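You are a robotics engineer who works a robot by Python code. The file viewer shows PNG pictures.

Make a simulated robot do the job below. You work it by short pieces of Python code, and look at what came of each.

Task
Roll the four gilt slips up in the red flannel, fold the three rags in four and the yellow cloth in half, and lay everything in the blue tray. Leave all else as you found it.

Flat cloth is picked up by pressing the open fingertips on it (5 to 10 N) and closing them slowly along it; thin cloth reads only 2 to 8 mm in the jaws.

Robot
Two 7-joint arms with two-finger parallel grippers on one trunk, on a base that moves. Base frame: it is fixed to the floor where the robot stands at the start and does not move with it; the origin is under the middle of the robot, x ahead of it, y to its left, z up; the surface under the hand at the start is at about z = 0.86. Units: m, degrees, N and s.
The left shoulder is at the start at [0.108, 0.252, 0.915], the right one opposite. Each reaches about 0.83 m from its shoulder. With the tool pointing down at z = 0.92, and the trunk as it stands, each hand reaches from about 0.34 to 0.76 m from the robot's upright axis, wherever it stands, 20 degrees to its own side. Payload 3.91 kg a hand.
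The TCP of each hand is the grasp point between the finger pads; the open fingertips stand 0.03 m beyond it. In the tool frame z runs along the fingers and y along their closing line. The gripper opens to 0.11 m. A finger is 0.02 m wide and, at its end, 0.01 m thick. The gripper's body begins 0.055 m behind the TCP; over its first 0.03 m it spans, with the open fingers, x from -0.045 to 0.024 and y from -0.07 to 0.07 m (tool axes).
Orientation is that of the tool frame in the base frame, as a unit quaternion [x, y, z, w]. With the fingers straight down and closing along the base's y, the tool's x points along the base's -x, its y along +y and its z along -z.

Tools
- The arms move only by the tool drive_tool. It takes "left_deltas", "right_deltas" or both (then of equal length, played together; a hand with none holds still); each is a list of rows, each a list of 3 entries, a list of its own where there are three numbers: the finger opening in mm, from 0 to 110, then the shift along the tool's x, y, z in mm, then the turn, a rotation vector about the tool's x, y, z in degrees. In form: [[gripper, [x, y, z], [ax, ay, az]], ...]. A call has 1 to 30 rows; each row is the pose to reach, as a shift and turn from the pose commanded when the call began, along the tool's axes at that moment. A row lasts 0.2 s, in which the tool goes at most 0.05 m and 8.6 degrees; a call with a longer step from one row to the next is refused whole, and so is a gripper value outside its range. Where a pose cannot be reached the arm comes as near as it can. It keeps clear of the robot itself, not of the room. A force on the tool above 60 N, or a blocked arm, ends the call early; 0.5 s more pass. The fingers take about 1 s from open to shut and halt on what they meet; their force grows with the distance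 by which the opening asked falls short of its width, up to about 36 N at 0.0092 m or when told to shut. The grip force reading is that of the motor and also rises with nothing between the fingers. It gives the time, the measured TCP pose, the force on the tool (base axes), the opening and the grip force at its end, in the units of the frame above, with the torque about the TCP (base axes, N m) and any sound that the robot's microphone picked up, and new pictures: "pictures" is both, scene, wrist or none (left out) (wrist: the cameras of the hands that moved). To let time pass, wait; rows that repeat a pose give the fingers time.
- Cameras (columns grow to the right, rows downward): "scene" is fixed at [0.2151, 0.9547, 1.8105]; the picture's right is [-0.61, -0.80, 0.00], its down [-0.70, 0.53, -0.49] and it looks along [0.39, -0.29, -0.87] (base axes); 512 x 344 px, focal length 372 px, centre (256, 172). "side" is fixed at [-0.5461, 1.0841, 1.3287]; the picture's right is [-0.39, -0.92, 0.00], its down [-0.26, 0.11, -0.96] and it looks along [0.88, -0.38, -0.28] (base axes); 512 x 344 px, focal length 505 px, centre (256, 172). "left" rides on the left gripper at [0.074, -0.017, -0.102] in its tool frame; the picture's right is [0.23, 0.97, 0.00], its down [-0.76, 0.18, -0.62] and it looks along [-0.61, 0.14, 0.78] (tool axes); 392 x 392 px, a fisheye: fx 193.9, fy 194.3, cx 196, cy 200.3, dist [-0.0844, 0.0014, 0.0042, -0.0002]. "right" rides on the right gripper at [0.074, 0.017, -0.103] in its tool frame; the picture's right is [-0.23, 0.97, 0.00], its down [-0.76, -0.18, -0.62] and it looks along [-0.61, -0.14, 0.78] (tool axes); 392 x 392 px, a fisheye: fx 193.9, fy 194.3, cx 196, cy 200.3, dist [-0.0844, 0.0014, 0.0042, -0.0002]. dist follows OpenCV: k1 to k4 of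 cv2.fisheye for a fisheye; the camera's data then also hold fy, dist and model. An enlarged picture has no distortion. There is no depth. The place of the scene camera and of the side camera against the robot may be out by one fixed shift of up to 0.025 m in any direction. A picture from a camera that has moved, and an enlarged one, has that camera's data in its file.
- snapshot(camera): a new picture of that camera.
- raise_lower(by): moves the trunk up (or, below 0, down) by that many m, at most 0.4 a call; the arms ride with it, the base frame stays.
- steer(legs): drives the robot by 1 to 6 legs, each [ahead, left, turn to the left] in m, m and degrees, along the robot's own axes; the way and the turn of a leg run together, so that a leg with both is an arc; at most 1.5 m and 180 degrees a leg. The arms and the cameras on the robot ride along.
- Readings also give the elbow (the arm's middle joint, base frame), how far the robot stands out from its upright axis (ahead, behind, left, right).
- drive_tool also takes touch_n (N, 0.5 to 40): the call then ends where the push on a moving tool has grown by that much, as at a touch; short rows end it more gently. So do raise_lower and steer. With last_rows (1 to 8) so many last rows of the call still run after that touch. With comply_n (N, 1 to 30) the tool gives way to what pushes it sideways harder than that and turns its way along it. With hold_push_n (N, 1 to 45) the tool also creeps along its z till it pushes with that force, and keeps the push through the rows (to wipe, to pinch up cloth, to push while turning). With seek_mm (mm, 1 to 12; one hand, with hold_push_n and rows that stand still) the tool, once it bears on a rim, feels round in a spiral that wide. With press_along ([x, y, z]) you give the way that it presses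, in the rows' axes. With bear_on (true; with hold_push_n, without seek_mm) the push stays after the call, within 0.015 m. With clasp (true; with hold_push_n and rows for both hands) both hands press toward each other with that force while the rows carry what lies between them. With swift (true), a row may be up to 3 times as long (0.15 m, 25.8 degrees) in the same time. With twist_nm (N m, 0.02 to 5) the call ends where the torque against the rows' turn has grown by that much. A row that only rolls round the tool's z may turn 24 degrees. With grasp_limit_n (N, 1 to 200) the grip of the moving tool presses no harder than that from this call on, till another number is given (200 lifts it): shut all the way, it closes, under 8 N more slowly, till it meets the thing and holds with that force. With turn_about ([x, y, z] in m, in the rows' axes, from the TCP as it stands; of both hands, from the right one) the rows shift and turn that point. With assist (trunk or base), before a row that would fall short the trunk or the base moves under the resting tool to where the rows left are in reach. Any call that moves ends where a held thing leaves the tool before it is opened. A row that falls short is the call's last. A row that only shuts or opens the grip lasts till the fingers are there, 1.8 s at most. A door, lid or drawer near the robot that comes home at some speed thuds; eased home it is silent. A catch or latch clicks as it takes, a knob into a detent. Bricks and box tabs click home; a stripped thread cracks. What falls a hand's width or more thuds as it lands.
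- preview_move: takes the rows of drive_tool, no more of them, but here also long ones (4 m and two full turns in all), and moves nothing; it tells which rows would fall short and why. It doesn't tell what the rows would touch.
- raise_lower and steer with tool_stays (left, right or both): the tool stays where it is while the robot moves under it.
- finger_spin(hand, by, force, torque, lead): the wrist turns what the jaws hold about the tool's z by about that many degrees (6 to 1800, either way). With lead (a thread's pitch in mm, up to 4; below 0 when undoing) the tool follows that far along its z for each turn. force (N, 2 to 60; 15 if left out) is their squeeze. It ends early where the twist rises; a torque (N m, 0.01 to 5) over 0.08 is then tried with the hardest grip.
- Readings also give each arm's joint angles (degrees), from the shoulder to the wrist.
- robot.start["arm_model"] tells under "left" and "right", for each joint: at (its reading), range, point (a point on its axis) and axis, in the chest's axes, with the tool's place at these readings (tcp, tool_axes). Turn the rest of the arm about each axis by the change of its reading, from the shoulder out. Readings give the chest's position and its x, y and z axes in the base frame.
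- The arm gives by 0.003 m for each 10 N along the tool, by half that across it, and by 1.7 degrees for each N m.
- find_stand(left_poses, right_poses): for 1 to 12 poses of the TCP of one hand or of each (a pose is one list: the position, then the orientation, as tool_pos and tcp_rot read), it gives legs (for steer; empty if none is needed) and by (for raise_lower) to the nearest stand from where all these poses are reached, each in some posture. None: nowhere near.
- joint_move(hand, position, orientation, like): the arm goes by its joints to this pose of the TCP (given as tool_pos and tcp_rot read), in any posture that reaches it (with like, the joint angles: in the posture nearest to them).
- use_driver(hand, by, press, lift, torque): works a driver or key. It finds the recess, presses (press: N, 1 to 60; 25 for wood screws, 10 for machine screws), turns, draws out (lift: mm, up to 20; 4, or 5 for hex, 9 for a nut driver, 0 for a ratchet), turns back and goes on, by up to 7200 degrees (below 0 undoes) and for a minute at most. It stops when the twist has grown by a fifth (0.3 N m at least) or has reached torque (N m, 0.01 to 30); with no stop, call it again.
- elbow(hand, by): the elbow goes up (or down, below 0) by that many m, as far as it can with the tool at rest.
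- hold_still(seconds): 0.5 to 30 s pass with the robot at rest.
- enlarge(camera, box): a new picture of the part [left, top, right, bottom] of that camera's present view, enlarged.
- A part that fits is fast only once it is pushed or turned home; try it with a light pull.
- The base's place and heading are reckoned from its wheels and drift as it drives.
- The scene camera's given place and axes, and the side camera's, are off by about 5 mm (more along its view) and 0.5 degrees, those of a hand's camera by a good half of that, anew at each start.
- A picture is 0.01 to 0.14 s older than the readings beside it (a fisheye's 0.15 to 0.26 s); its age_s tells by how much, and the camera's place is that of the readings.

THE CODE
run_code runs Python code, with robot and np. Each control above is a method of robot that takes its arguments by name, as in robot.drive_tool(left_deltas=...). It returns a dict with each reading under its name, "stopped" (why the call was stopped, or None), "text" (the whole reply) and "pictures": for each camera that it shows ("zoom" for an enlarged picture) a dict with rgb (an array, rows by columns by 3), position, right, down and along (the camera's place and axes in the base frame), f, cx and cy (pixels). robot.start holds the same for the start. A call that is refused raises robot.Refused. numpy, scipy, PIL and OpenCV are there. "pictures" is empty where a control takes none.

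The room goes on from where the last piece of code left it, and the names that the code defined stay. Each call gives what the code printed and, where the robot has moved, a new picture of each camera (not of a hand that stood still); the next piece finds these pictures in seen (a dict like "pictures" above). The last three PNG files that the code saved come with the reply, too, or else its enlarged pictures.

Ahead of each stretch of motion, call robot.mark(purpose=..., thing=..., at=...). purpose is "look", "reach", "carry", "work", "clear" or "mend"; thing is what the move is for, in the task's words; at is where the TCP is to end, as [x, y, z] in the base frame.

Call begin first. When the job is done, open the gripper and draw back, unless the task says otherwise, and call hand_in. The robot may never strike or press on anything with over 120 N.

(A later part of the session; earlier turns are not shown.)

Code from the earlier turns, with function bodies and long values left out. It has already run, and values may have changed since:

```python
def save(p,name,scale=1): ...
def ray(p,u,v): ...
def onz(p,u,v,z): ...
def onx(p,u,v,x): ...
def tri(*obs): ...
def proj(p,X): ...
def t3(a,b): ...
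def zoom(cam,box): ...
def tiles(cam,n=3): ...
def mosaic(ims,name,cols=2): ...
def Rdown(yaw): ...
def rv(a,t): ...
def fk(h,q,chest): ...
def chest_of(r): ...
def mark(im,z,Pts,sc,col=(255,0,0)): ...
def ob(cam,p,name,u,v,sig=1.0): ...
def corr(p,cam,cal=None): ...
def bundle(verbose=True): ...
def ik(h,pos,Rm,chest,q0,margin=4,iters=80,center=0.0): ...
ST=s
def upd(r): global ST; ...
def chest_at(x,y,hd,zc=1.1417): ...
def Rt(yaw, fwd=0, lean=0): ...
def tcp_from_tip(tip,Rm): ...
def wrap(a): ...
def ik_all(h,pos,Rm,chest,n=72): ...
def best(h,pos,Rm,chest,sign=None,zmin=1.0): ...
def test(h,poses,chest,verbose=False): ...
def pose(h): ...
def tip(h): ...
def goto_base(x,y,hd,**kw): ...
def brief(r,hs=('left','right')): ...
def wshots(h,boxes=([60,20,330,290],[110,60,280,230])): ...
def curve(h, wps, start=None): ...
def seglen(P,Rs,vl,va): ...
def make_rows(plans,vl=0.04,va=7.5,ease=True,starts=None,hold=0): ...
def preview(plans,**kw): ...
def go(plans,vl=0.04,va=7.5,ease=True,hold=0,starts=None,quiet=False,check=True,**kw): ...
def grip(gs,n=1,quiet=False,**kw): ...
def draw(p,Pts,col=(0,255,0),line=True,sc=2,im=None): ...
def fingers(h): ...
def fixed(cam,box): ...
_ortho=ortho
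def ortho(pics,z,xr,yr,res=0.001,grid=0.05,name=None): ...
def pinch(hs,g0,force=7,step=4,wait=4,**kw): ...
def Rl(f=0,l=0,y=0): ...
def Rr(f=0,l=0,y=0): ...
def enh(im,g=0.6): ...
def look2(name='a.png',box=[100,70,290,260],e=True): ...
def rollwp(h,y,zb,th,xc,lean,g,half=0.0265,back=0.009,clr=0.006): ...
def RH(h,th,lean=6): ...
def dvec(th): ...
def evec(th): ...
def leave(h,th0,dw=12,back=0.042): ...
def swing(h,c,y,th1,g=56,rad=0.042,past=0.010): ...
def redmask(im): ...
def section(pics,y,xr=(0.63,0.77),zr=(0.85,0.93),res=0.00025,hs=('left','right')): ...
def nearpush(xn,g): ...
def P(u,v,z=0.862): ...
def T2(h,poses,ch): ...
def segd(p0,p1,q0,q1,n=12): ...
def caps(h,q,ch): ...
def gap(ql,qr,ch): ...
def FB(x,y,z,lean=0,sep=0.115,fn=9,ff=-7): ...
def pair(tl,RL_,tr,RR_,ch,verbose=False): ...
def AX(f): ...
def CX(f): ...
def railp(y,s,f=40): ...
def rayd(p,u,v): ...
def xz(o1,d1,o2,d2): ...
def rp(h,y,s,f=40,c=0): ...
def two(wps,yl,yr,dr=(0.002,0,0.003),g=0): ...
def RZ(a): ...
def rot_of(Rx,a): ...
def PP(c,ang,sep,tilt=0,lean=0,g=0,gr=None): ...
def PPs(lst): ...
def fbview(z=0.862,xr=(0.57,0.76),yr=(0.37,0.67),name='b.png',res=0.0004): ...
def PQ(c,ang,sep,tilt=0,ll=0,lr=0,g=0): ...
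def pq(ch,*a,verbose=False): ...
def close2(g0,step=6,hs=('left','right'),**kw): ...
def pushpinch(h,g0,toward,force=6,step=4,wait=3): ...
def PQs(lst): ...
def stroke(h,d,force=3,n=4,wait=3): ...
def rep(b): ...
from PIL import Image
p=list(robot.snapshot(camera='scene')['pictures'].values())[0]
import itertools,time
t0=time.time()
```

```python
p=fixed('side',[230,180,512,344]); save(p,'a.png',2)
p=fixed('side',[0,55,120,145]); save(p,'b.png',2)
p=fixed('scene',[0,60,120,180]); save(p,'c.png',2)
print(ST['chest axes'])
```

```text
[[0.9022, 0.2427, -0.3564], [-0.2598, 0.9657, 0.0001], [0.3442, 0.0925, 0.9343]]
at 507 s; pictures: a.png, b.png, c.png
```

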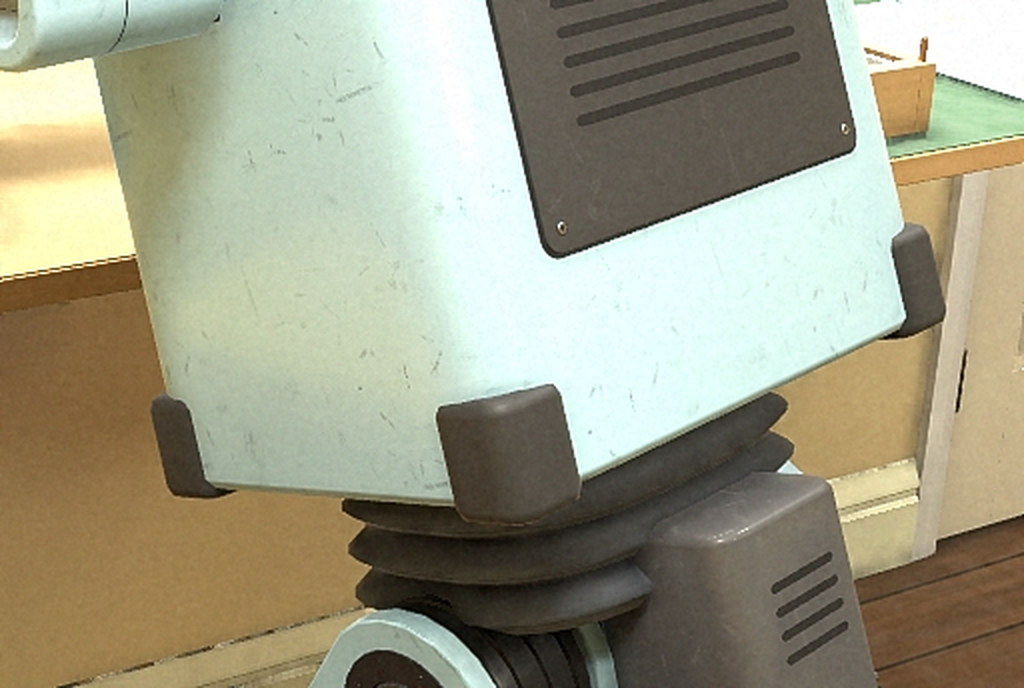

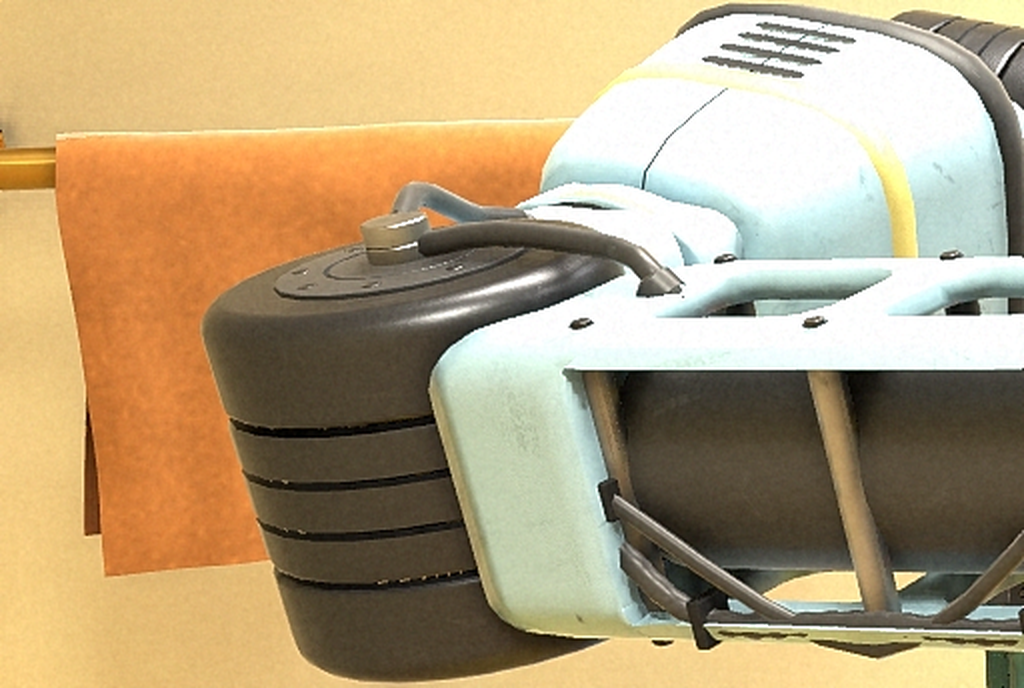

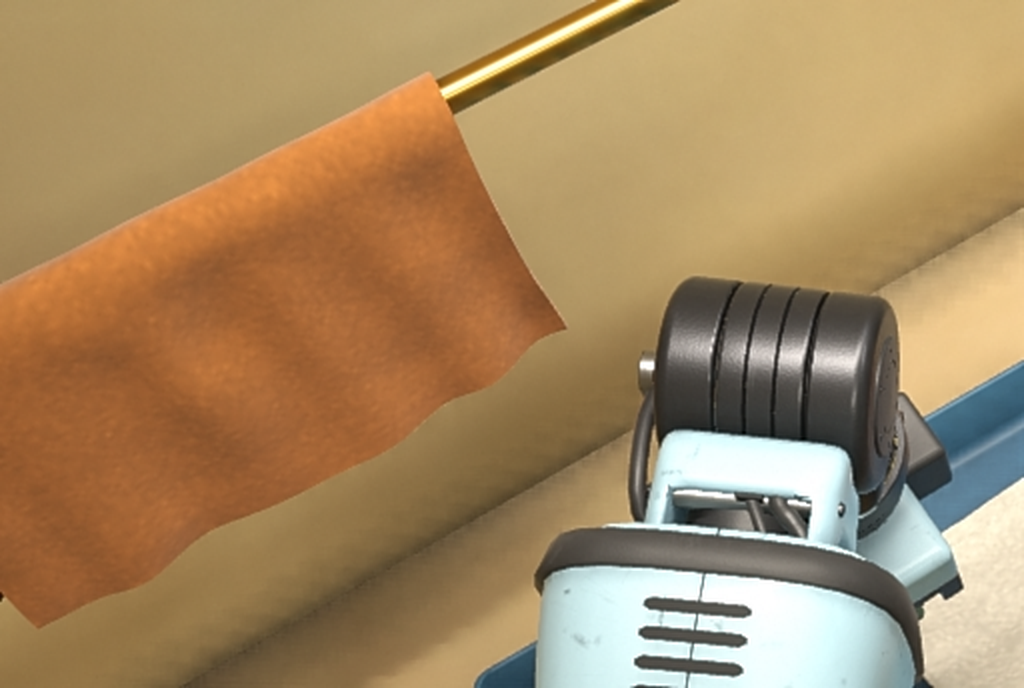

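```python
ps=dict(robot.start['pictures']['scene'])
for px in [(405,283),(417,271),(450,301),(438,314)]:
    print('foot',onz(ps,*px,0.02) if True else None)
p=fixed('side',[230,180,512,344])
print(p['rgb'].shape)
cp=np.array(ST['chest position']);A=np.array(ST['chest axes'])
def ray(p,u,v):
    d=np.array(p['along'])+np.array(p['right'])*(u-p['cx'])/p['f']+np.array(p['down'])*(v-p['cy'])/p['f'];return np.array(p['position']),d/np.linalg.norm(d)
for nm,(u,v) in {'front-left low':(180,492),'back-left low':(490,515),'hip top':(390,612),'hip front':(320,680)}.items():
    o,d=ray(p,u/2,v/2)
    for w in (0.14,0.17,0.2):
        t=(w-(o-cp)@A[1])/(d@A[1]);P=o+t*d
        c,s=np.cos(np.radians(15.3)),np.sin(np.radians(15.3));q=P[:2]-[0.2462,0.5613]
        print(nm,w,P.round(3),'ahead,left',round(c*q[0]+s*q[1],3),round(-s*q[0]+c*q[1],3))
for b in [(0.31,0.62,25),(0.31,0.64,25),(0.31,0.64,30),(0.32,0.65,27),(0.33,0.66,27),(0.33,0.66,32)]:
    for zc in (1.26,):
        ch=chest_at(*b,zc)
        for tf,ll,lr in [(30,0,-6),(30,-8,-10),(30,-12,-14),(38,0,-6),(38,-8,-10)]:
            out=[pq(ch,(0.924+0.009*np.sin(np.radians(tf)),1.05,1.193-0.007),90,0.205,tf,ll,lr),
                 pq(ch,np.array([0.924,1.05,1.193])-AX(tf)*0.06,90,0.205,tf,ll,lr),
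                 pq(ch,(0.882,1.04,1.26),90,0.205,tf,ll,lr),pq(ch,(0.84,1.0,1.30),90,0.205,tf,ll,lr)]
            print(b,zc,tf,ll,lr,out)
```

```text
foot [0.1006 0.1559 0.02  ]
foot [0.1039 0.0671 0.02  ]
foot [-0.0808  0.0527  0.02  ]
foot [-0.084   0.1419  0.02  ]
(344, 512, 3)
front-left low 0.14 [0.253 0.711 0.828] ahead,left 0.046 0.143
front-left low 0.17 [0.212 0.731 0.853] ahead,left 0.012 0.173
front-left low 0.2 [0.171 0.752 0.879] ahead,left -0.022 0.203
back-left low 0.14 [0.054 0.658 0.908] ahead,left -0.16 0.144
back-left low 0.17 [0.023 0.681 0.93 ] ahead,left -0.184 0.174
back-left low 0.2 [-0.007  0.704  0.951] ahead,left -0.207 0.204
hip top 0.14 [0.106 0.672 0.832] ahead,left -0.106 0.144
hip top 0.17 [0.073 0.694 0.857] ahead,left -0.132 0.174
hip top 0.2 [0.04  0.716 0.883] ahead,left -0.158 0.204
hip front 0.14 [0.148 0.683 0.771] ahead,left -0.062 0.143
hip front 0.17 [0.113 0.705 0.799] ahead,left -0.091 0.174
hip front 0.2 [0.077 0.726 0.828] ahead,left -0.119 0.204
(0.31, 0.62, 25) 1.26 30 0 -6 ['L-- R--', 'L19 R2 g90', 'L31 R8 g111', 'L34 R19 g118']
(0.31, 0.62, 25) 1.26 30 -8 -10 ['L-- R10', 'L33 R10 g99', 'L39 R13 g101', 'L34 R22 g102']
(0.31, 0.62, 25) 1.26 30 -12 -14 ['L21 R15 g89', 'L38 R15 g100', 'L38 R17 g101', 'L32 R25 g101']
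(0.31, 0.62, 25) 1.26 38 0 -6 ['L30 R9 g103', 'L46 R10 g116', 'L44 R12 g116', 'L38 R20 g118']
(0.31, 0.62, 25) 1.26 38 -8 -10 ['L39 R14 g100', 'L46 R14 g102', 'L44 R16 g102', 'L37 R23 g102']
(0.31, 0.64, 25) 1.26 30 0 -6 ['L-- R12', 'L30 R11 g111', 'L38 R14 g115', 'L34 R23 g118']
(0.31, 0.64, 25) 1.26 30 -8 -10 ['L25 R16 g93', 'L39 R16 g101', 'L38 R18 g102', 'L33 R26 g102']
(0.31, 0.64, 25) 1.26 30 -12 -14 ['L30 R20 g99', 'L40 R20 g101', 'L38 R22 g101', 'L33 R28 g101']
(0.31, 0.64, 25) 1.26 38 0 -6 ['L37 R15 g112', 'L45 R15 g118', 'L43 R17 g118', 'L40 R24 g118']
(0.31, 0.64, 25) 1.26 38 -8 -10 ['L43 R19 g102', 'L45 R19 g102', 'L42 R20 g102', 'L38 R27 g102']
(0.31, 0.64, 30) 1.26 30 0 -6 ['L-- R22', 'L-- R21', 'L12 R23 g96', 'L36 R24 g118']
(0.31, 0.64, 30) 1.26 30 -8 -10 ['L-- R26', 'L17 R25 g89', 'L30 R27 g99', 'L34 R26 g102']
(0.31, 0.64, 30) 1.26 30 -12 -14 ['L-- R30', 'L25 R28 g97', 'L32 R30 g101', 'L34 R27 g101']
(0.31, 0.64, 30) 1.26 38 0 -6 ['L-- R24', 'L40 R23 g115', 'L40 R24 g116', 'L40 R23 g118']
(0.31, 0.64, 30) 1.26 38 -8 -10 ['L28 R28 g97', 'L41 R27 g102', 'L41 R28 g102', 'L39 R25 g102']
(0.32, 0.65, 27) 1.26 30 0 -6 ['L-- R20', 'L34 R19 g114', 'L39 R21 g116', 'L35 R23 g118']
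(0.32, 0.65, 27) 1.26 30 -8 -10 ['L29 R24 g98', 'L40 R23 g102', 'L39 R24 g102', 'L34 R25 g102']
(0.32, 0.65, 27) 1.26 30 -12 -14 ['L33 R27 g101', 'L40 R26 g101', 'L38 R28 g101', 'L32 R27 g101']
(0.32, 0.65, 27) 1.26 38 0 -6 ['L40 R22 g115', 'L46 R21 g118', 'L44 R22 g118', 'L39 R23 g118']
(0.32, 0.65, 27) 1.26 38 -8 -10 ['L42 R25 g102', 'L45 R24 g102', 'L44 R25 g102', 'L37 R25 g102']
(0.33, 0.66, 27) 1.26 30 0 -6 ['L31 R23 g112', 'L40 R22 g116', 'L39 R23 g118', 'L35 R23 g118']
(0.33, 0.66, 27) 1.26 30 -8 -10 ['L37 R26 g102', 'L40 R25 g102', 'L38 R27 g102', 'L33 R25 g102']
(0.33, 0.66, 27) 1.26 30 -12 -14 ['L37 R30 g101', 'L39 R28 g101', 'L37 R30 g101', 'L31 R27 g101']
(0.33, 0.66, 27) 1.26 38 0 -6 ['L44 R24 g118', 'L46 R23 g118', 'L44 R24 g118', 'L38 R22 g118']
(0.33, 0.66, 27) 1.26 38 -8 -10 ['L44 R27 g102', 'L45 R26 g102', 'L43 R27 g102', 'L36 R23 g102']
(0.33, 0.66, 32) 1.26 30 0 -6 ['L-- R31', 'L26 R29 g109', 'L33 R28 g115', 'L35 R21 g118']
(0.33, 0.66, 32) 1.26 30 -8 -10 ['L16 R34 g93', 'L32 R31 g101', 'L34 R29 g102', 'L34 R23 g102']
(0.33, 0.66, 32) 1.26 30 -12 -14 ['L23 R37 g99', 'L32 R32 g101', 'L34 R30 g101', 'L33 R25 g101']
(0.33, 0.66, 32) 1.26 38 0 -6 ['L33 R31 g114', 'L42 R28 g118', 'L42 R27 g118', 'L39 R21 g118']
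(0.33, 0.66, 32) 1.26 38 -8 -10 ['L34 R34 g102', 'L42 R30 g102', 'L42 R29 g102', 'L38 R22 g102']
at 507 s; pictures: 909_zoom.png
```

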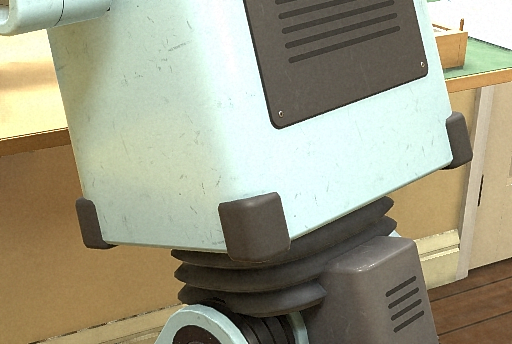

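```python
im=Image.fromarray(ps['rgb']).crop((390,200,512,330)).resize((976,1040),Image.BICUBIC); im.save('a.png')
for nm,(u,v) in {'knee disc':(429.5,247),'knee front':(420,240),'ankle':(437,296)}.items():
    o,d=ray(ps,u,v)
    for w in (0.13,0.15,0.17,0.19):
        t=(w-o[1])/d[1];print(nm,w,(o+t*d).round(3))
print(robot.start['chest position'],robot.start['chest axes'])
```

```text
knee disc 0.13 [0.159 0.13  0.375]
knee disc 0.15 [0.161 0.15  0.41 ]
knee disc 0.17 [0.162 0.17  0.445]
knee disc 0.19 [0.163 0.19  0.479]
knee front 0.13 [0.201 0.13  0.362]
knee front 0.15 [0.202 0.15  0.397]
knee front 0.17 [0.202 0.17  0.432]
knee front 0.19 [0.202 0.19  0.467]
ankle 0.13 [-0.017  0.13   0.117]
ankle 0.15 [-0.011  0.15   0.158]
ankle 0.17 [-0.005  0.17   0.199]
ankle 0.19 [0.   0.19 0.24]
[0.0929, 0.0001, 0.9278] [[0.7618, 0.0, -0.6478], [0.0, 1.0, 0.0], [0.6478, 0.0, 0.7618]]
at 507 s; pictures: a.png
```

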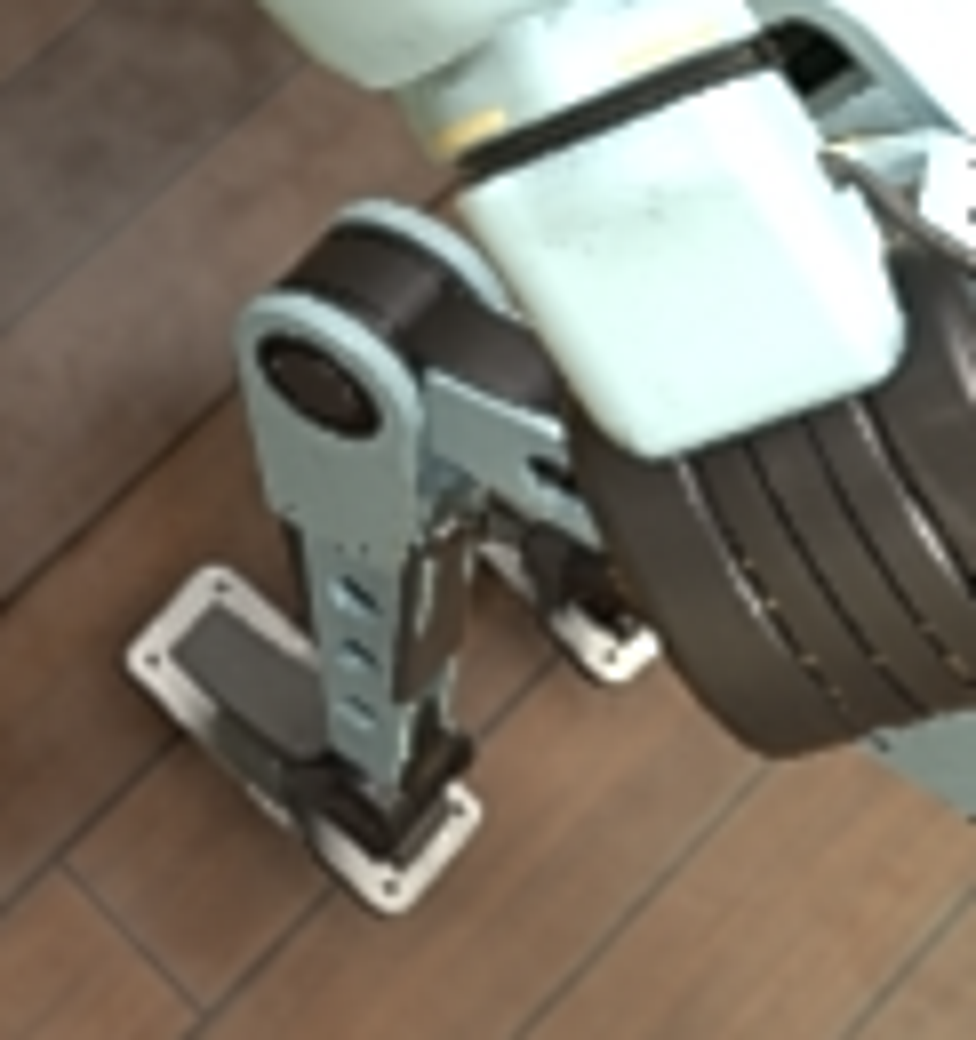

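```python
robot.mark(purpose='reach',thing='orange rag',at=[0.905,1.05,1.215])
r=upd(robot.raise_lower(by=0.06)); print(r['stopped'],r['chest position'])
r=goto_base(0.325,0.65,26); print(r['stopped'],r['robot x, y, heading'],r['chest position'],r['chest axes'])
brief(r,['left','right'])
```

```text
None [0.2355, 0.5619, 1.2585]
stopped in leg 1: the robot was blocked (base on something outside, left, 0.07 m up); the commanded pose is now the measured one [0.286, 0.6008, 20.0] [0.275, 0.5996, 1.2585] [[0.9293, 0.339, -0.1467], [-0.3428, 0.9394, -0.0005], [0.1377, 0.0507, 0.9892]]
STOPPED stopped in leg 1: the robot was blocked (base on something outside, left, 0.07 m up); the commanded pose is now the measured one
left tip [0.7699 0.9678 1.0594] w 41.1 gf 0.2 F [0.4, -0.4, 0.9] q [ 82  30 -61  83  66 -94 -60] elb [0.44 1.08 1.18]
right tip [0.7864 0.798  1.063 ] w 40.7 gf 0.0 F [0.3, 0.3, -0.1] q [ 91   5 -76  75  64 -97  -9] elb [0.69 0.48 1.22]
  | stops so far: 1
  | stopped in leg 1: the robot was blocked (base on something outside, left, 0.07 m up); the commanded pose is now the measured one
at 514 s; pictures: scene, right, left, side
```

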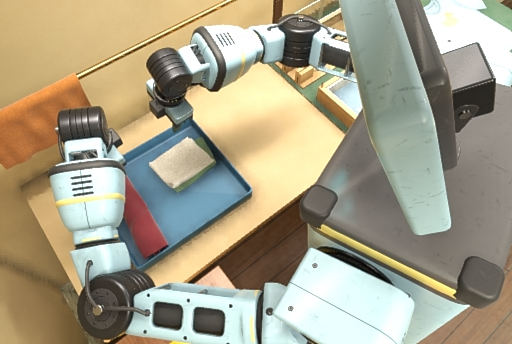

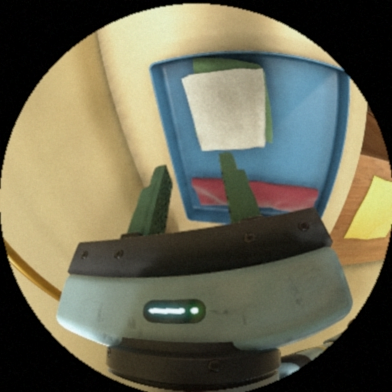

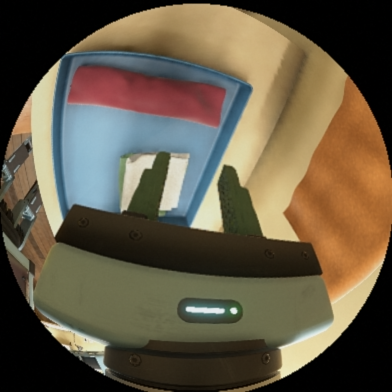

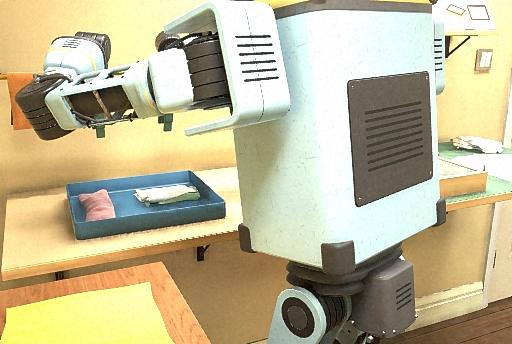

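```python
def chest_at(x,y,hd,zc=1.1417):
    Z=[0.9278,1.1417,1.1974,1.23,1.2585]
    pit=np.radians(np.interp(zc,Z,[40.4,27.2,20.9,15.3,8.4]));cx=np.interp(zc,Z,[0.0929,0.0484,0.030,0.012,-0.011])
    Rz=rv([0,0,1],np.radians(hd))
    return np.array([x,y,0])+Rz@[cx,0,zc],Rz@rv([0,1,0],pit)
print(chest_at(0.286,0.6008,20,1.2585),chest_of(ST))
def sc(s):
    import re
    m=re.findall(r'[LR](--|-?\d+)',s); return min(-50 if a=='--' else int(a) for a in m)
res=[]
for bx in (0.30,0.33,0.35):
  for hd in (20,24,28,32):
    for zc in (1.197,1.23,1.2585):
        ch=chest_at(bx,0.588,hd,zc)
        for tf,ll,lr in [(32,-10,-14),(32,-18,-20),(40,-4,-10),(40,-10,-14),(40,-18,-20),(48,-4,-10),(48,-10,-14)]:
            out=[pq(ch,(0.924+0.009*np.sin(np.radians(tf)),1.05,1.193-0.007),90,0.205,tf,ll,lr),
                 pq(ch,np.array([0.924,1.05,1.193])-AX(tf)*0.06,90,0.205,tf,ll,lr),
                 pq(ch,(0.882,1.04,1.26),90,0.205,tf,ll,lr)]
            res.append((bx,tf,ll,lr,min(map(sc,out)),hd,zc,out))
import collections
bb={}
for r_ in res:
    k=r_[:4]
    if k not in bb or r_[4]>bb[k][4]: bb[k]=r_
for k in bb: print(bb[k])
```

```text
(array([0.2757, 0.597 , 1.2585]), array([[ 0.9296, -0.342 ,  0.1373],
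       [ 0.3384,  0.9397,  0.05  ],
       [-0.1461,  0.    ,  0.9893]])) (array([0.275 , 0.5996, 1.2585]), array([[ 0.9293, -0.3428,  0.1377],
       [ 0.339 ,  0.9394,  0.0507],
       [-0.1467, -0.0005,  0.9892]]))
(0.3, 32, -10, -14, -50, 20, 1.197, ['L-- R--', 'L30 R--', 'L34 R--'])
(0.3, 32, -18, -20, -50, 20, 1.197, ['L28 R--', 'L36 R--', 'L34 R--'])
(0.3, 40, -4, -10, -50, 20, 1.197, ['L33 R--', 'L40 R--', 'L38 R--'])
(0.3, 40, -10, -14, -50, 20, 1.197, ['L40 R--', 'L40 R--', 'L38 R--'])
(0.3, 40, -18, -20, 11, 24, 1.197, ['L35 R11 g93', 'L41 R11 g95', 'L39 R12 g95'])
(0.3, 48, -4, -10, 11, 28, 1.197, ['L22 R11 g92', 'L46 R11 g114', 'L42 R12 g114'])
(0.3, 48, -10, -14, 15, 28, 1.197, ['L32 R16 g101', 'L47 R15 g108', 'L45 R16 g108'])
(0.33, 32, -10, -14, -50, 20, 1.197, ['L40 R--', 'L34 R--', 'L32 R--'])
(0.33, 32, -18, -20, 17, 28, 1.197, ['L18 R19 g84', 'L33 R17 g93', 'L35 R18 g95'])
(0.33, 40, -4, -10, 9, 28, 1.197, ['L25 R10 g96', 'L41 R9 g113', 'L39 R10 g114'])
(0.33, 40, -10, -14, 14, 28, 1.197, ['L34 R15 g102', 'L41 R14 g108', 'L39 R15 g108'])
(0.33, 40, -18, -20, 25, 32, 1.197, ['L28 R27 g93', 'L40 R25 g95', 'L39 R26 g95'])
(0.33, 48, -4, -10, 18, 32, 1.197, ['L31 R20 g105', 'L47 R18 g115', 'L45 R19 g115'])
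(0.33, 48, -10, -14, 22, 32, 1.197, ['L39 R24 g106', 'L48 R22 g108', 'L45 R22 g108'])
(0.35, 32, -10, -14, 11, 28, 1.197, ['L27 R14 g96', 'L36 R11 g105', 'L34 R13 g107'])
(0.35, 32, -18, -20, 19, 32, 1.197, ['L19 R27 g86', 'L33 R24 g93', 'L35 R25 g94'])
(0.35, 40, -4, -10, 17, 32, 1.197, ['L25 R19 g98', 'L41 R17 g112', 'L40 R18 g113'])
(0.35, 40, -10, -14, 20, 32, 1.197, ['L34 R23 g104', 'L41 R20 g108', 'L39 R21 g108'])
(0.35, 40, -18, -20, 25, 32, 1.197, ['L37 R28 g95', 'L41 R25 g95', 'L39 R26 g95'])
(0.35, 48, -4, -10, 18, 32, 1.197, ['L43 R20 g113', 'L47 R18 g116', 'L44 R19 g116'])
(0.35, 48, -10, -14, 21, 32, 1.197, ['L44 R24 g108', 'L47 R21 g108', 'L45 R22 g108'])
at 514 s; pictures: none, as the robot has not moved
```

```python
print(r['text'])
print(robot.start['text'][:1500])
print(robot.find_stand(left_poses=[list(tcp_from_tip(np.array([0.93,1.153,1.186]),Rl(40,-10)))+list(__import__('scipy.spatial.transform',fromlist=['Rotation']).Rotation.from_matrix(Rl(40,-10)).as_quat())],right_poses=[list(tcp_from_tip(np.array([0.93,0.948,1.186]),Rr(40,-14)))+list(__import__('scipy.spatial.transform',fromlist=['Rotation']).Rotation.from_matrix(Rr(40,-14)).as_quat())])['text'])
p=fixed('scene',[170,220,340,344]); save(p,'a.png',2)
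p=fixed('side',[0,230,300,344]); save(p,'b.png',2)
```

```text
clock: 513.7
left_tool_pos: [0.7619, 0.9682, 1.0883]
left_tcp_rot: [0.67, 0.73, 0.086, 0.103]
left_contact_force: [0.4, -0.4, 0.9]
left_wrist_torque: [0.04, 0.08, 0.02]
left_gripper_width: 0.0411
left_grip_force: 0.2
left_joint angles: [82.0, 29.5, -60.7, 82.7, 66.1, -94.1, -59.8]
left_elbow: [0.4351, 1.076, 1.1842]
right_tool_pos: [0.7787, 0.7964, 1.0919]
right_tcp_rot: [0.731, -0.669, 0.077, -0.108]
right_contact_force: [0.3, 0.3, -0.1]
right_wrist_torque: [-0.03, 0.03, 0.01]
right_gripper_width: 0.0407
right_grip_force: 0.0
right_joint angles: [91.1, 4.8, -75.5, 75.2, 64.3, -97.4, -9.1]
right_elbow: [0.691, 0.4839, 1.2212]
trunk travel left (down, up): [-0.509, 0.006]
robot x, y, heading: [0.286, 0.6008, 20.0]
stands out: [0.62, 0.28, 0.48, 0.32]
chest position: [0.275, 0.5996, 1.2585]
chest axes: [[0.9293, 0.339, -0.1467], [-0.3428, 0.9394, -0.0005], [0.1377, 0.0507, 0.9892]]
stops so far: 1
stopped in leg 1: the robot was blocked (base on something outside, left, 0.07 m up); the commanded pose is now the measured one
clock: 0.0
left_tool_pos: [0.3864, 0.4379, 1.0068]
left_tcp_rot: [-0.003, 1.0, -0.003, -0.003]
left_contact_force: [0.0, 0.0, 0.0]
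left_wrist_torque: [0.0, 0.0, 0.0]
left_gripper_width: 0.1099
left_grip_force: 0.1
left_joint angles: [52.3, 130.3, 7.7, 104.8, 134.5, -97.9, 16.7]
left_elbow: [0.0919, 0.503, 1.135]
right_tool_pos: [0.497, 0.01, 1.0808]
right_tcp_rot: [-0.003, 1.0, -0.001, 0.0]
right_contact_force: [0.0, 0.0, 0.0]
right_wrist_torque: [0.0, 0.0, 0.0]
right_gripper_width: 0.1099
right_grip_force: 0.0
right_joint angles: [169.3, 1.1, -83.2, 58.0, -58.3, 115.0, -113.9]
right_elbow: [0.365, -0.229, 1.127]
trunk travel left (down, up): [-0.176, 0.338]
robot x, y, heading: [-0.0014, 0.0019, 0.2]
stands out: [0.55, 0.32, 0.58, 0.31]
chest position: [0.0929, 0.0001, 0.9278]
chest axes: [[0.7618, 0.0, -0.6478], [0.0, 1.0, 0.0], [0.6478, 0.0, 0.7618]]
legs: None
by: None
at 514 s; pictures: scene, side, a.png, b.png
```

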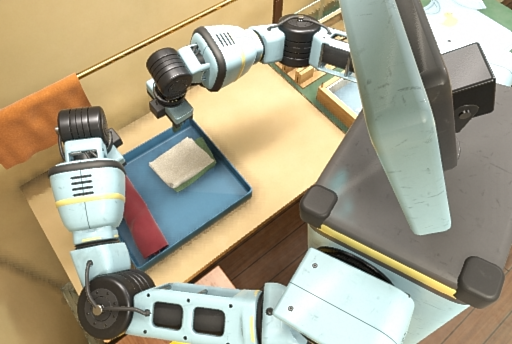

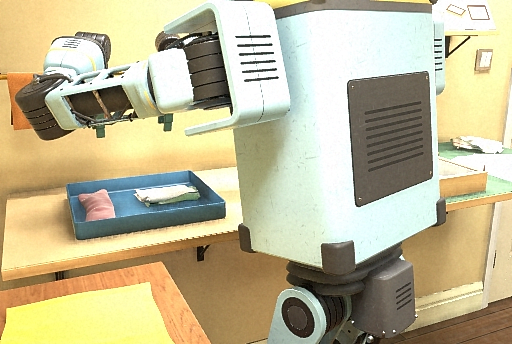

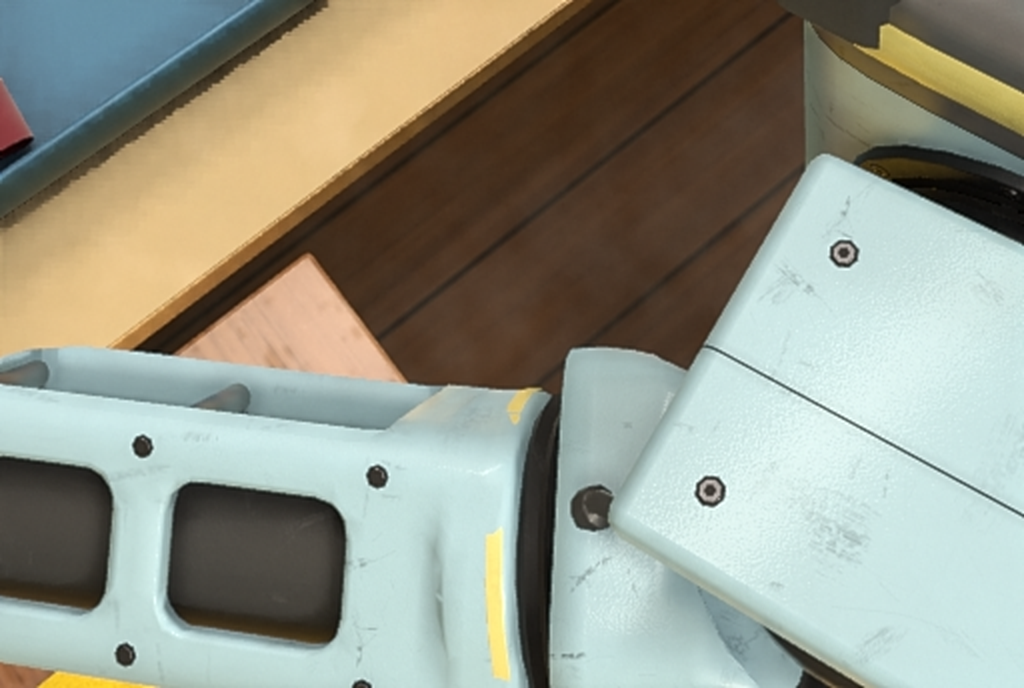

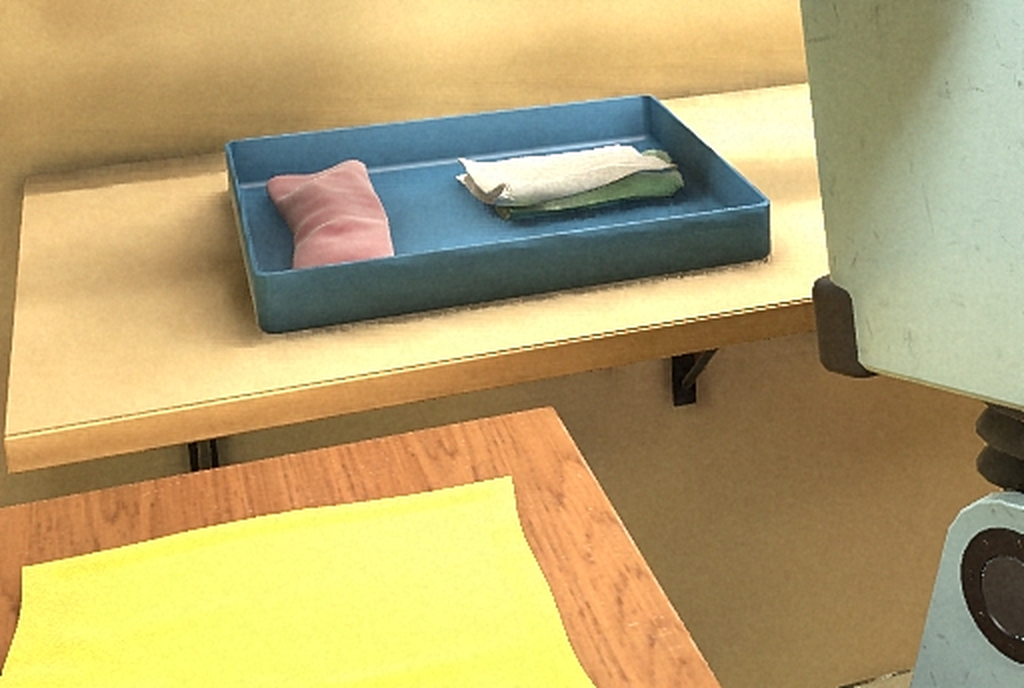

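```python
robot.mark(purpose='reach',thing='orange rag',at=[0.905,1.05,1.215])
r=goto_base(0.35,0.586,30); print(r['stopped'],r['robot x, y, heading'],r['chest position'])
if not r['stopped']:
    r=upd(robot.raise_lower(by=-0.055,tool_stays='both')); print(r['stopped'],r['chest position'],r['chest axes'])
brief(r,['left','right'])
ch=chest_of(ST)
for tf,ll,lr in [(34,-10,-14),(34,-14,-16),(40,-4,-10),(40,-10,-14)]:
    print(tf,ll,lr,[pq(ch,(0.924+0.009*np.sin(np.radians(tf)),1.05,1.193-0.007),90,0.205,tf,ll,lr),
                 pq(ch,np.array([0.924,1.05,1.193])-AX(tf)*0.06,90,0.205,tf,ll,lr),
                 pq(ch,(0.882,1.04,1.26),90,0.205,tf,ll,lr),pq(ch,(0.84,1.03,1.30),90,0.205,tf,ll,lr),pq(ch,(0.80,1.03,1.18),90,0.205,tf,ll,lr)])
```

```text
None [0.3528, 0.5881, 30.1] [0.3404, 0.5828, 1.2585]
None [0.3744, 0.6021, 1.2041] [[0.8128, 0.4724, -0.3409], [-0.5025, 0.8646, 0.0], [0.2947, 0.1712, 0.9401]]
left tip [0.7636 1.0321 1.0612] w 41.1 gf 0.0 F [0.5, 0.1, 0.9] q [  95   31  -54   92   68 -104  -54] elb [0.44 1.11 1.14]
right tip [0.8097 0.8681 1.0646] w 40.7 gf 0.1 F [0.0, 0.0, 0.0] q [ 105    6  -69   84   66 -107   -4] elb [0.81 0.56 1.18]
  | stops so far: 1
34 -10 -14 ['L24 R19 g94', 'L37 R16 g106', 'L37 R18 g107', 'L31 R17 g108', 'L40 R21 g108']
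34 -14 -16 ['L30 R20 g95', 'L39 R18 g98', 'L36 R20 g99', 'L32 R19 g99', 'L41 R23 g99']
40 -4 -10 ['L33 R16 g106', 'L42 R14 g114', 'L41 R15 g115', 'L35 R15 g117', 'L46 R18 g118']
40 -10 -14 ['L40 R20 g106', 'L42 R18 g108', 'L40 R19 g108', 'L35 R18 g108', 'L44 R21 g108']
at 517 s; pictures: scene, right, left, side
```

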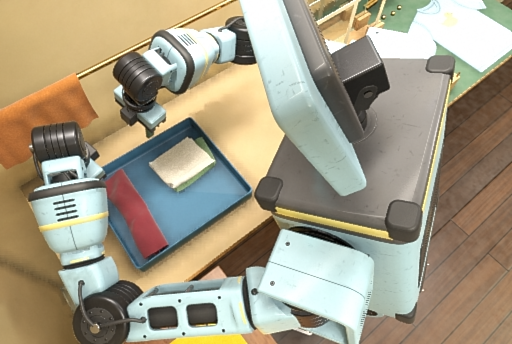

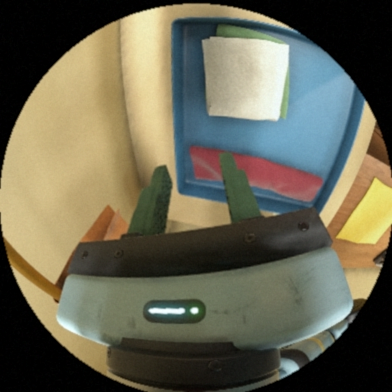

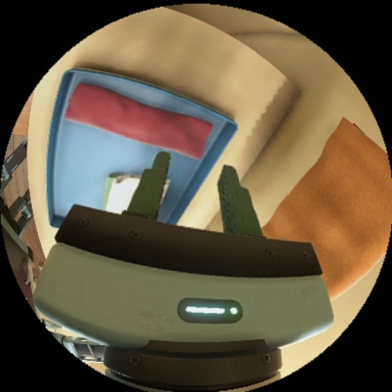

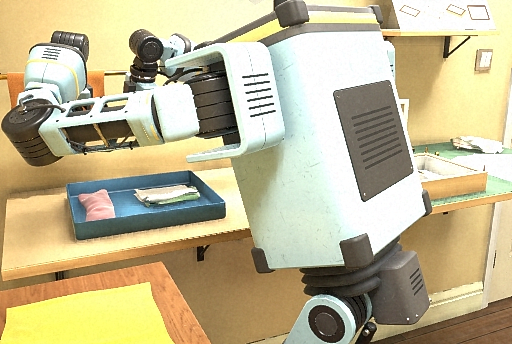

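```python
TFL,TFR,LL,LR=40,33,-8,-13
YL,YR=1.153,0.948
RL0=np.array([0.920,0,1.193]);RR0=np.array([0.925,0,1.195])
for s in (-0.06,0.009):
    print(pair(rp('left',YL,s,TFL),Rl(TFL,LL),rp('right',YR,s,TFR),Rr(TFR,LR),ch,True))
robot.mark(purpose='reach',thing='orange rag',at=[0.87,1.05,1.26])
plan={'left':[((0.80,1.10,1.18),Rl(30,-4),38),(rp('left',YL,-0.06,TFL),Rl(TFL,LL),36)],
      'right':[((0.82,0.915,1.19),Rr(26,-8),38),(rp('right',YR,-0.06,TFR),Rr(TFR,LR),36)]}
r=go(plan,vl=0.035)
```

```text
L42 R15 g117 [126.  27. -81.  54.  85. -72. -89.] [0.46 1.09 1.29] [136.  -8. -91.  47.  81. -88. -10.] [0.73 0.61 1.34]
L40 R17 g115 [117.  18. -68.  43.  72. -71. -94.] [0.5  1.06 1.25] [128.  -5. -89.  48.  73. -84. -11.] [0.76 0.6  1.3 ]
left tip [0.8824 1.1529 1.2375] w 34.8 gf 0.0 F [1.2, -0.6, 1.0] q [115  22 -53  53  64 -84 -92] elb [0.48 1.08 1.25]
right tip [0.8926 0.9484 1.2446] w 37.7 gf 0.0 F [-0.3, 0.1, 0.9] q [129  -9 -76  46  65 -94 -12] elb [0.74 0.62 1.31]
  | left joints allow a turn about the tool's z of: [80.0, -300.0]
  | right joints allow a turn about the tool's z of: [190.0, -160.0]
  | stops so far: 1
at 519 s; pictures: scene, right, left, side
```

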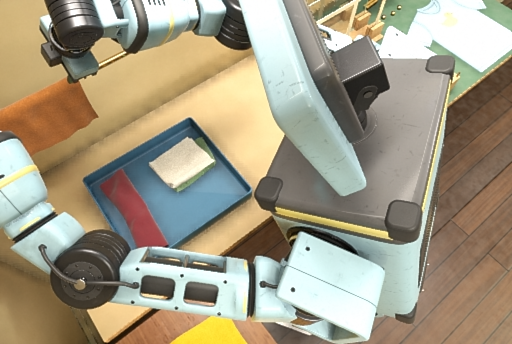

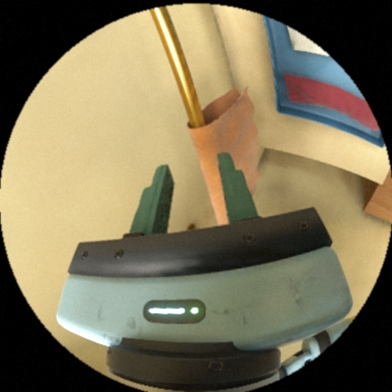

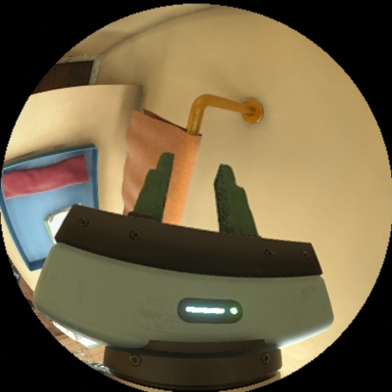

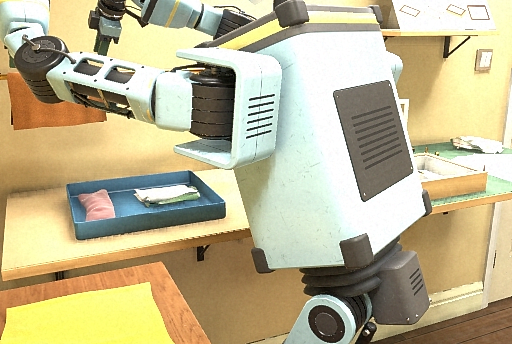

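```python
PL=zoom('left',[120,70,260,210]); save(PL,'l.png',2)
PR=zoom('right',[130,60,270,200]); save(PR,'r.png',2)
def proj(p,P):
    d=np.array(P)-np.array(p['position']);z=d@np.array(p['along'])
    return np.array([p['cx']+p['f']*(d@np.array(p['right']))/z,p['cy']+p['f']*(d@np.array(p['down']))/z])
for h,p,y,R0 in (('left',PL,YL,RL0),('right',PR,YR,RR0)):
    print(h,[(2*proj(p,R0+[0,y+dy,0])).round() for dy in (-0.05,-0.018,0,0.018,0.05)])
```

```text
left [array([386., 696.]), array([410., 591.]), array([425., 524.]), array([441., 451.]), array([475., 304.])]
right [array([295., 283.]), array([336., 437.]), array([354., 506.]), array([370., 566.]), array([393., 654.])]
at 519 s; pictures: l.png, r.png
```

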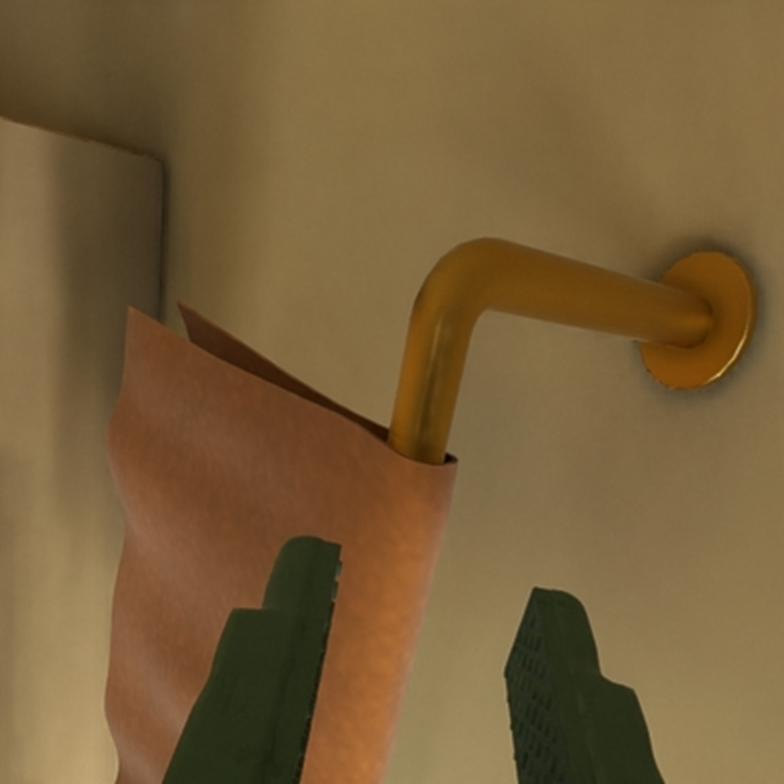

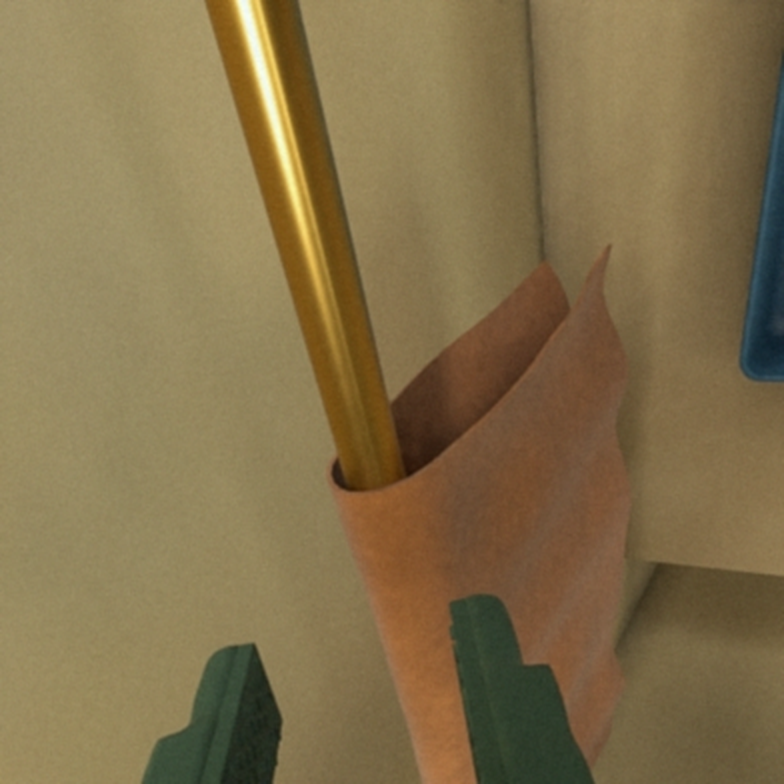

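```python
for h,p,px,z,tipsx in (('left',PL,[(417,440),(438,330)],1.193,[(341,545),(535,590)]),('right',PR,[(372,465),(255,10)],1.195,[(254,644),(452,603)])):
    print(h,[onz(p,u/2,v/2,z).round(4) for u,v in px])
    pos,R=pose(h)[:2]
    R=R if isinstance(R,np.ndarray) else R.as_matrix()
    w=ST[h+'_gripper_width']+0.0035
    print('  tips pred',[(2*proj(p,np.array(pos)+R@np.array([0.01,s*w/2,0.03]))).round() for s in (-1,1)],tipsx)
print('edges',onz(PL,425/2,463/2,1.198).round(4),onz(PR,368/2,490/2,1.200).round(4))
```

```text
left [array([0.9114, 1.1732, 1.193 ]), array([0.9108, 1.1965, 1.193 ])]
  tips pred [array([336., 542.]), array([541., 586.])] [(341, 545), (535, 590)]
right [array([0.9168, 0.9363, 1.195 ]), array([0.9189, 0.86  , 1.195 ])]
  tips pred [array([255., 645.]), array([463., 600.])] [(254, 644), (452, 603)]
edges [0.9108 1.1695 1.198 ] [0.9159 0.9395 1.2   ]
at 519 s; pictures: none, as the robot has not moved
```

```python
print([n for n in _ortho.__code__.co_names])
for p,(u,v),w,z in ((PL,(417,440),56,1.193),(PR,(372,465),66,1.195)):
    P=onz(p,u/2,v/2,z);dep=(P-np.array(p['position']))@np.array(p['along']);print('dia',w/2/p['f']*dep,dep,p['f'])
A_=zoom('right',[255,0,392,160]); save(A_,'r.png',2)
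B_=zoom('left',[0,125,130,285]); save(B_,'l.png',2)
print(A_['rgb'].shape,B_['rgb'].shape)
for p in (A_,B_):
    print([(2*proj(p,P)).round() for P in [(0.890,1.062,0.902),(0.575,1.062,0.902),(0.890,0.702,0.902)]])
```

```text
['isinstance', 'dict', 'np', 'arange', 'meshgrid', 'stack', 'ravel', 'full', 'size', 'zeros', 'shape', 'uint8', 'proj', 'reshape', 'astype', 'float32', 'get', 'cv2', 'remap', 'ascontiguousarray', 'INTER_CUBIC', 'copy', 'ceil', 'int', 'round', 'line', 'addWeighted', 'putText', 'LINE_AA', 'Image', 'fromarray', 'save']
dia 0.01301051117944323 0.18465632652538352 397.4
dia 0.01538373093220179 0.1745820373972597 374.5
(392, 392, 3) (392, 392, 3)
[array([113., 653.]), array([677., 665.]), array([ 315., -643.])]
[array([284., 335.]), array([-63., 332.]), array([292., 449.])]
at 519 s; pictures: r.png, l.png
```

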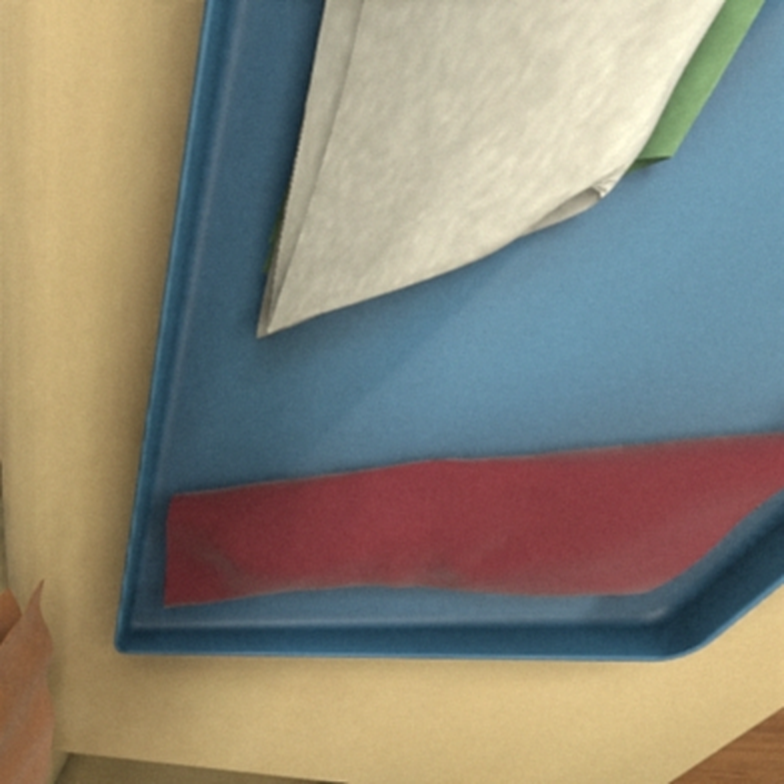

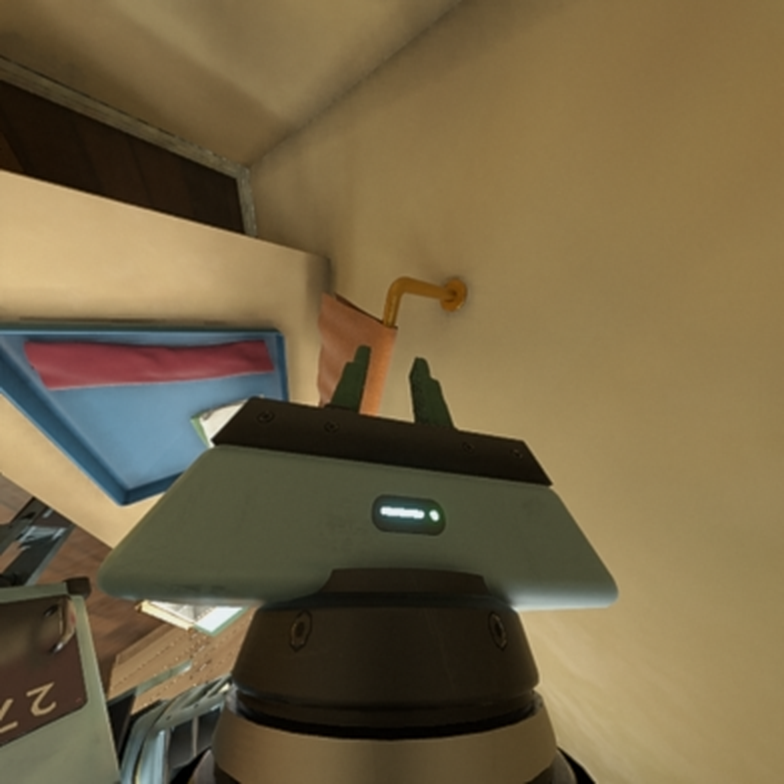

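```python
def proj(p,P):
    P=np.asarray(P,float);one=P.ndim==1;d=np.atleast_2d(P)-np.array(p['position'])
    x,y,z=d@np.array(p['right']),d@np.array(p['down']),d@np.array(p['along'])
    if p.get('model')=='fisheye':
        rr=np.hypot(x,y)+1e-12;th=np.arctan2(rr,z);k=p['dist']
        td=th*(1+k[0]*th**2+k[1]*th**4+k[2]*th**6+k[3]*th**8)
        uv=np.stack([p['cx']+p['f']*td*x/rr,p['cy']+p.get('fy',p['f'])*td*y/rr],1)
    else: uv=np.stack([p['cx']+p['f']*x/z,p['cy']+p['f']*y/z],1)
    return uv[0] if one else uv
def ray(p,u,v):
    a=(u-p['cx'])/p['f'];b=(v-p['cy'])/p.get('fy',p['f'])
    if p.get('model')=='fisheye':
        td=np.hypot(a,b)+1e-12;k=p['dist'];th=td
        for _ in range(30): th=td/(1+k[0]*th**2+k[1]*th**4+k[2]*th**6+k[3]*th**8)
        d=np.array(p['along'])*np.cos(th)+(np.array(p['right'])*a+np.array(p['down'])*b)/td*np.sin(th)
    else: d=np.array(p['along'])+np.array(p['right'])*a+np.array(p['down'])*b
    return np.array(p['position'],float),d/np.linalg.norm(d)
print({k:v for k,v in seen['left'].items() if k!='rgb'} if 'left' in seen else list(seen))
ZL=zoom('left',[175,85,225,140]); save(ZL,'l.png',2)
ZR=zoom('right',[160,70,220,130]); save(ZR,'r.png',2)
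ZS=fixed('side',[150,60,210,90]); save(ZS,'s.png',2)
```

```text
{'position': array([0.7796, 1.2078, 1.3357]), 'right': array([0.7312, 0.2248, 0.6441]), 'down': array([-0.1932, -0.8372,  0.5116]), 'along': array([ 0.6542, -0.4986, -0.5688]), 'f': 193.9, 'cx': 196.0, 'cy': 200.3, 'fy': 194.3, 'dist': array([-0.0844,  0.0014,  0.0042, -0.0002]), 'model': 'fisheye', 'age_s': 0.179}
at 519 s; pictures: l.png, r.png, s.png
```

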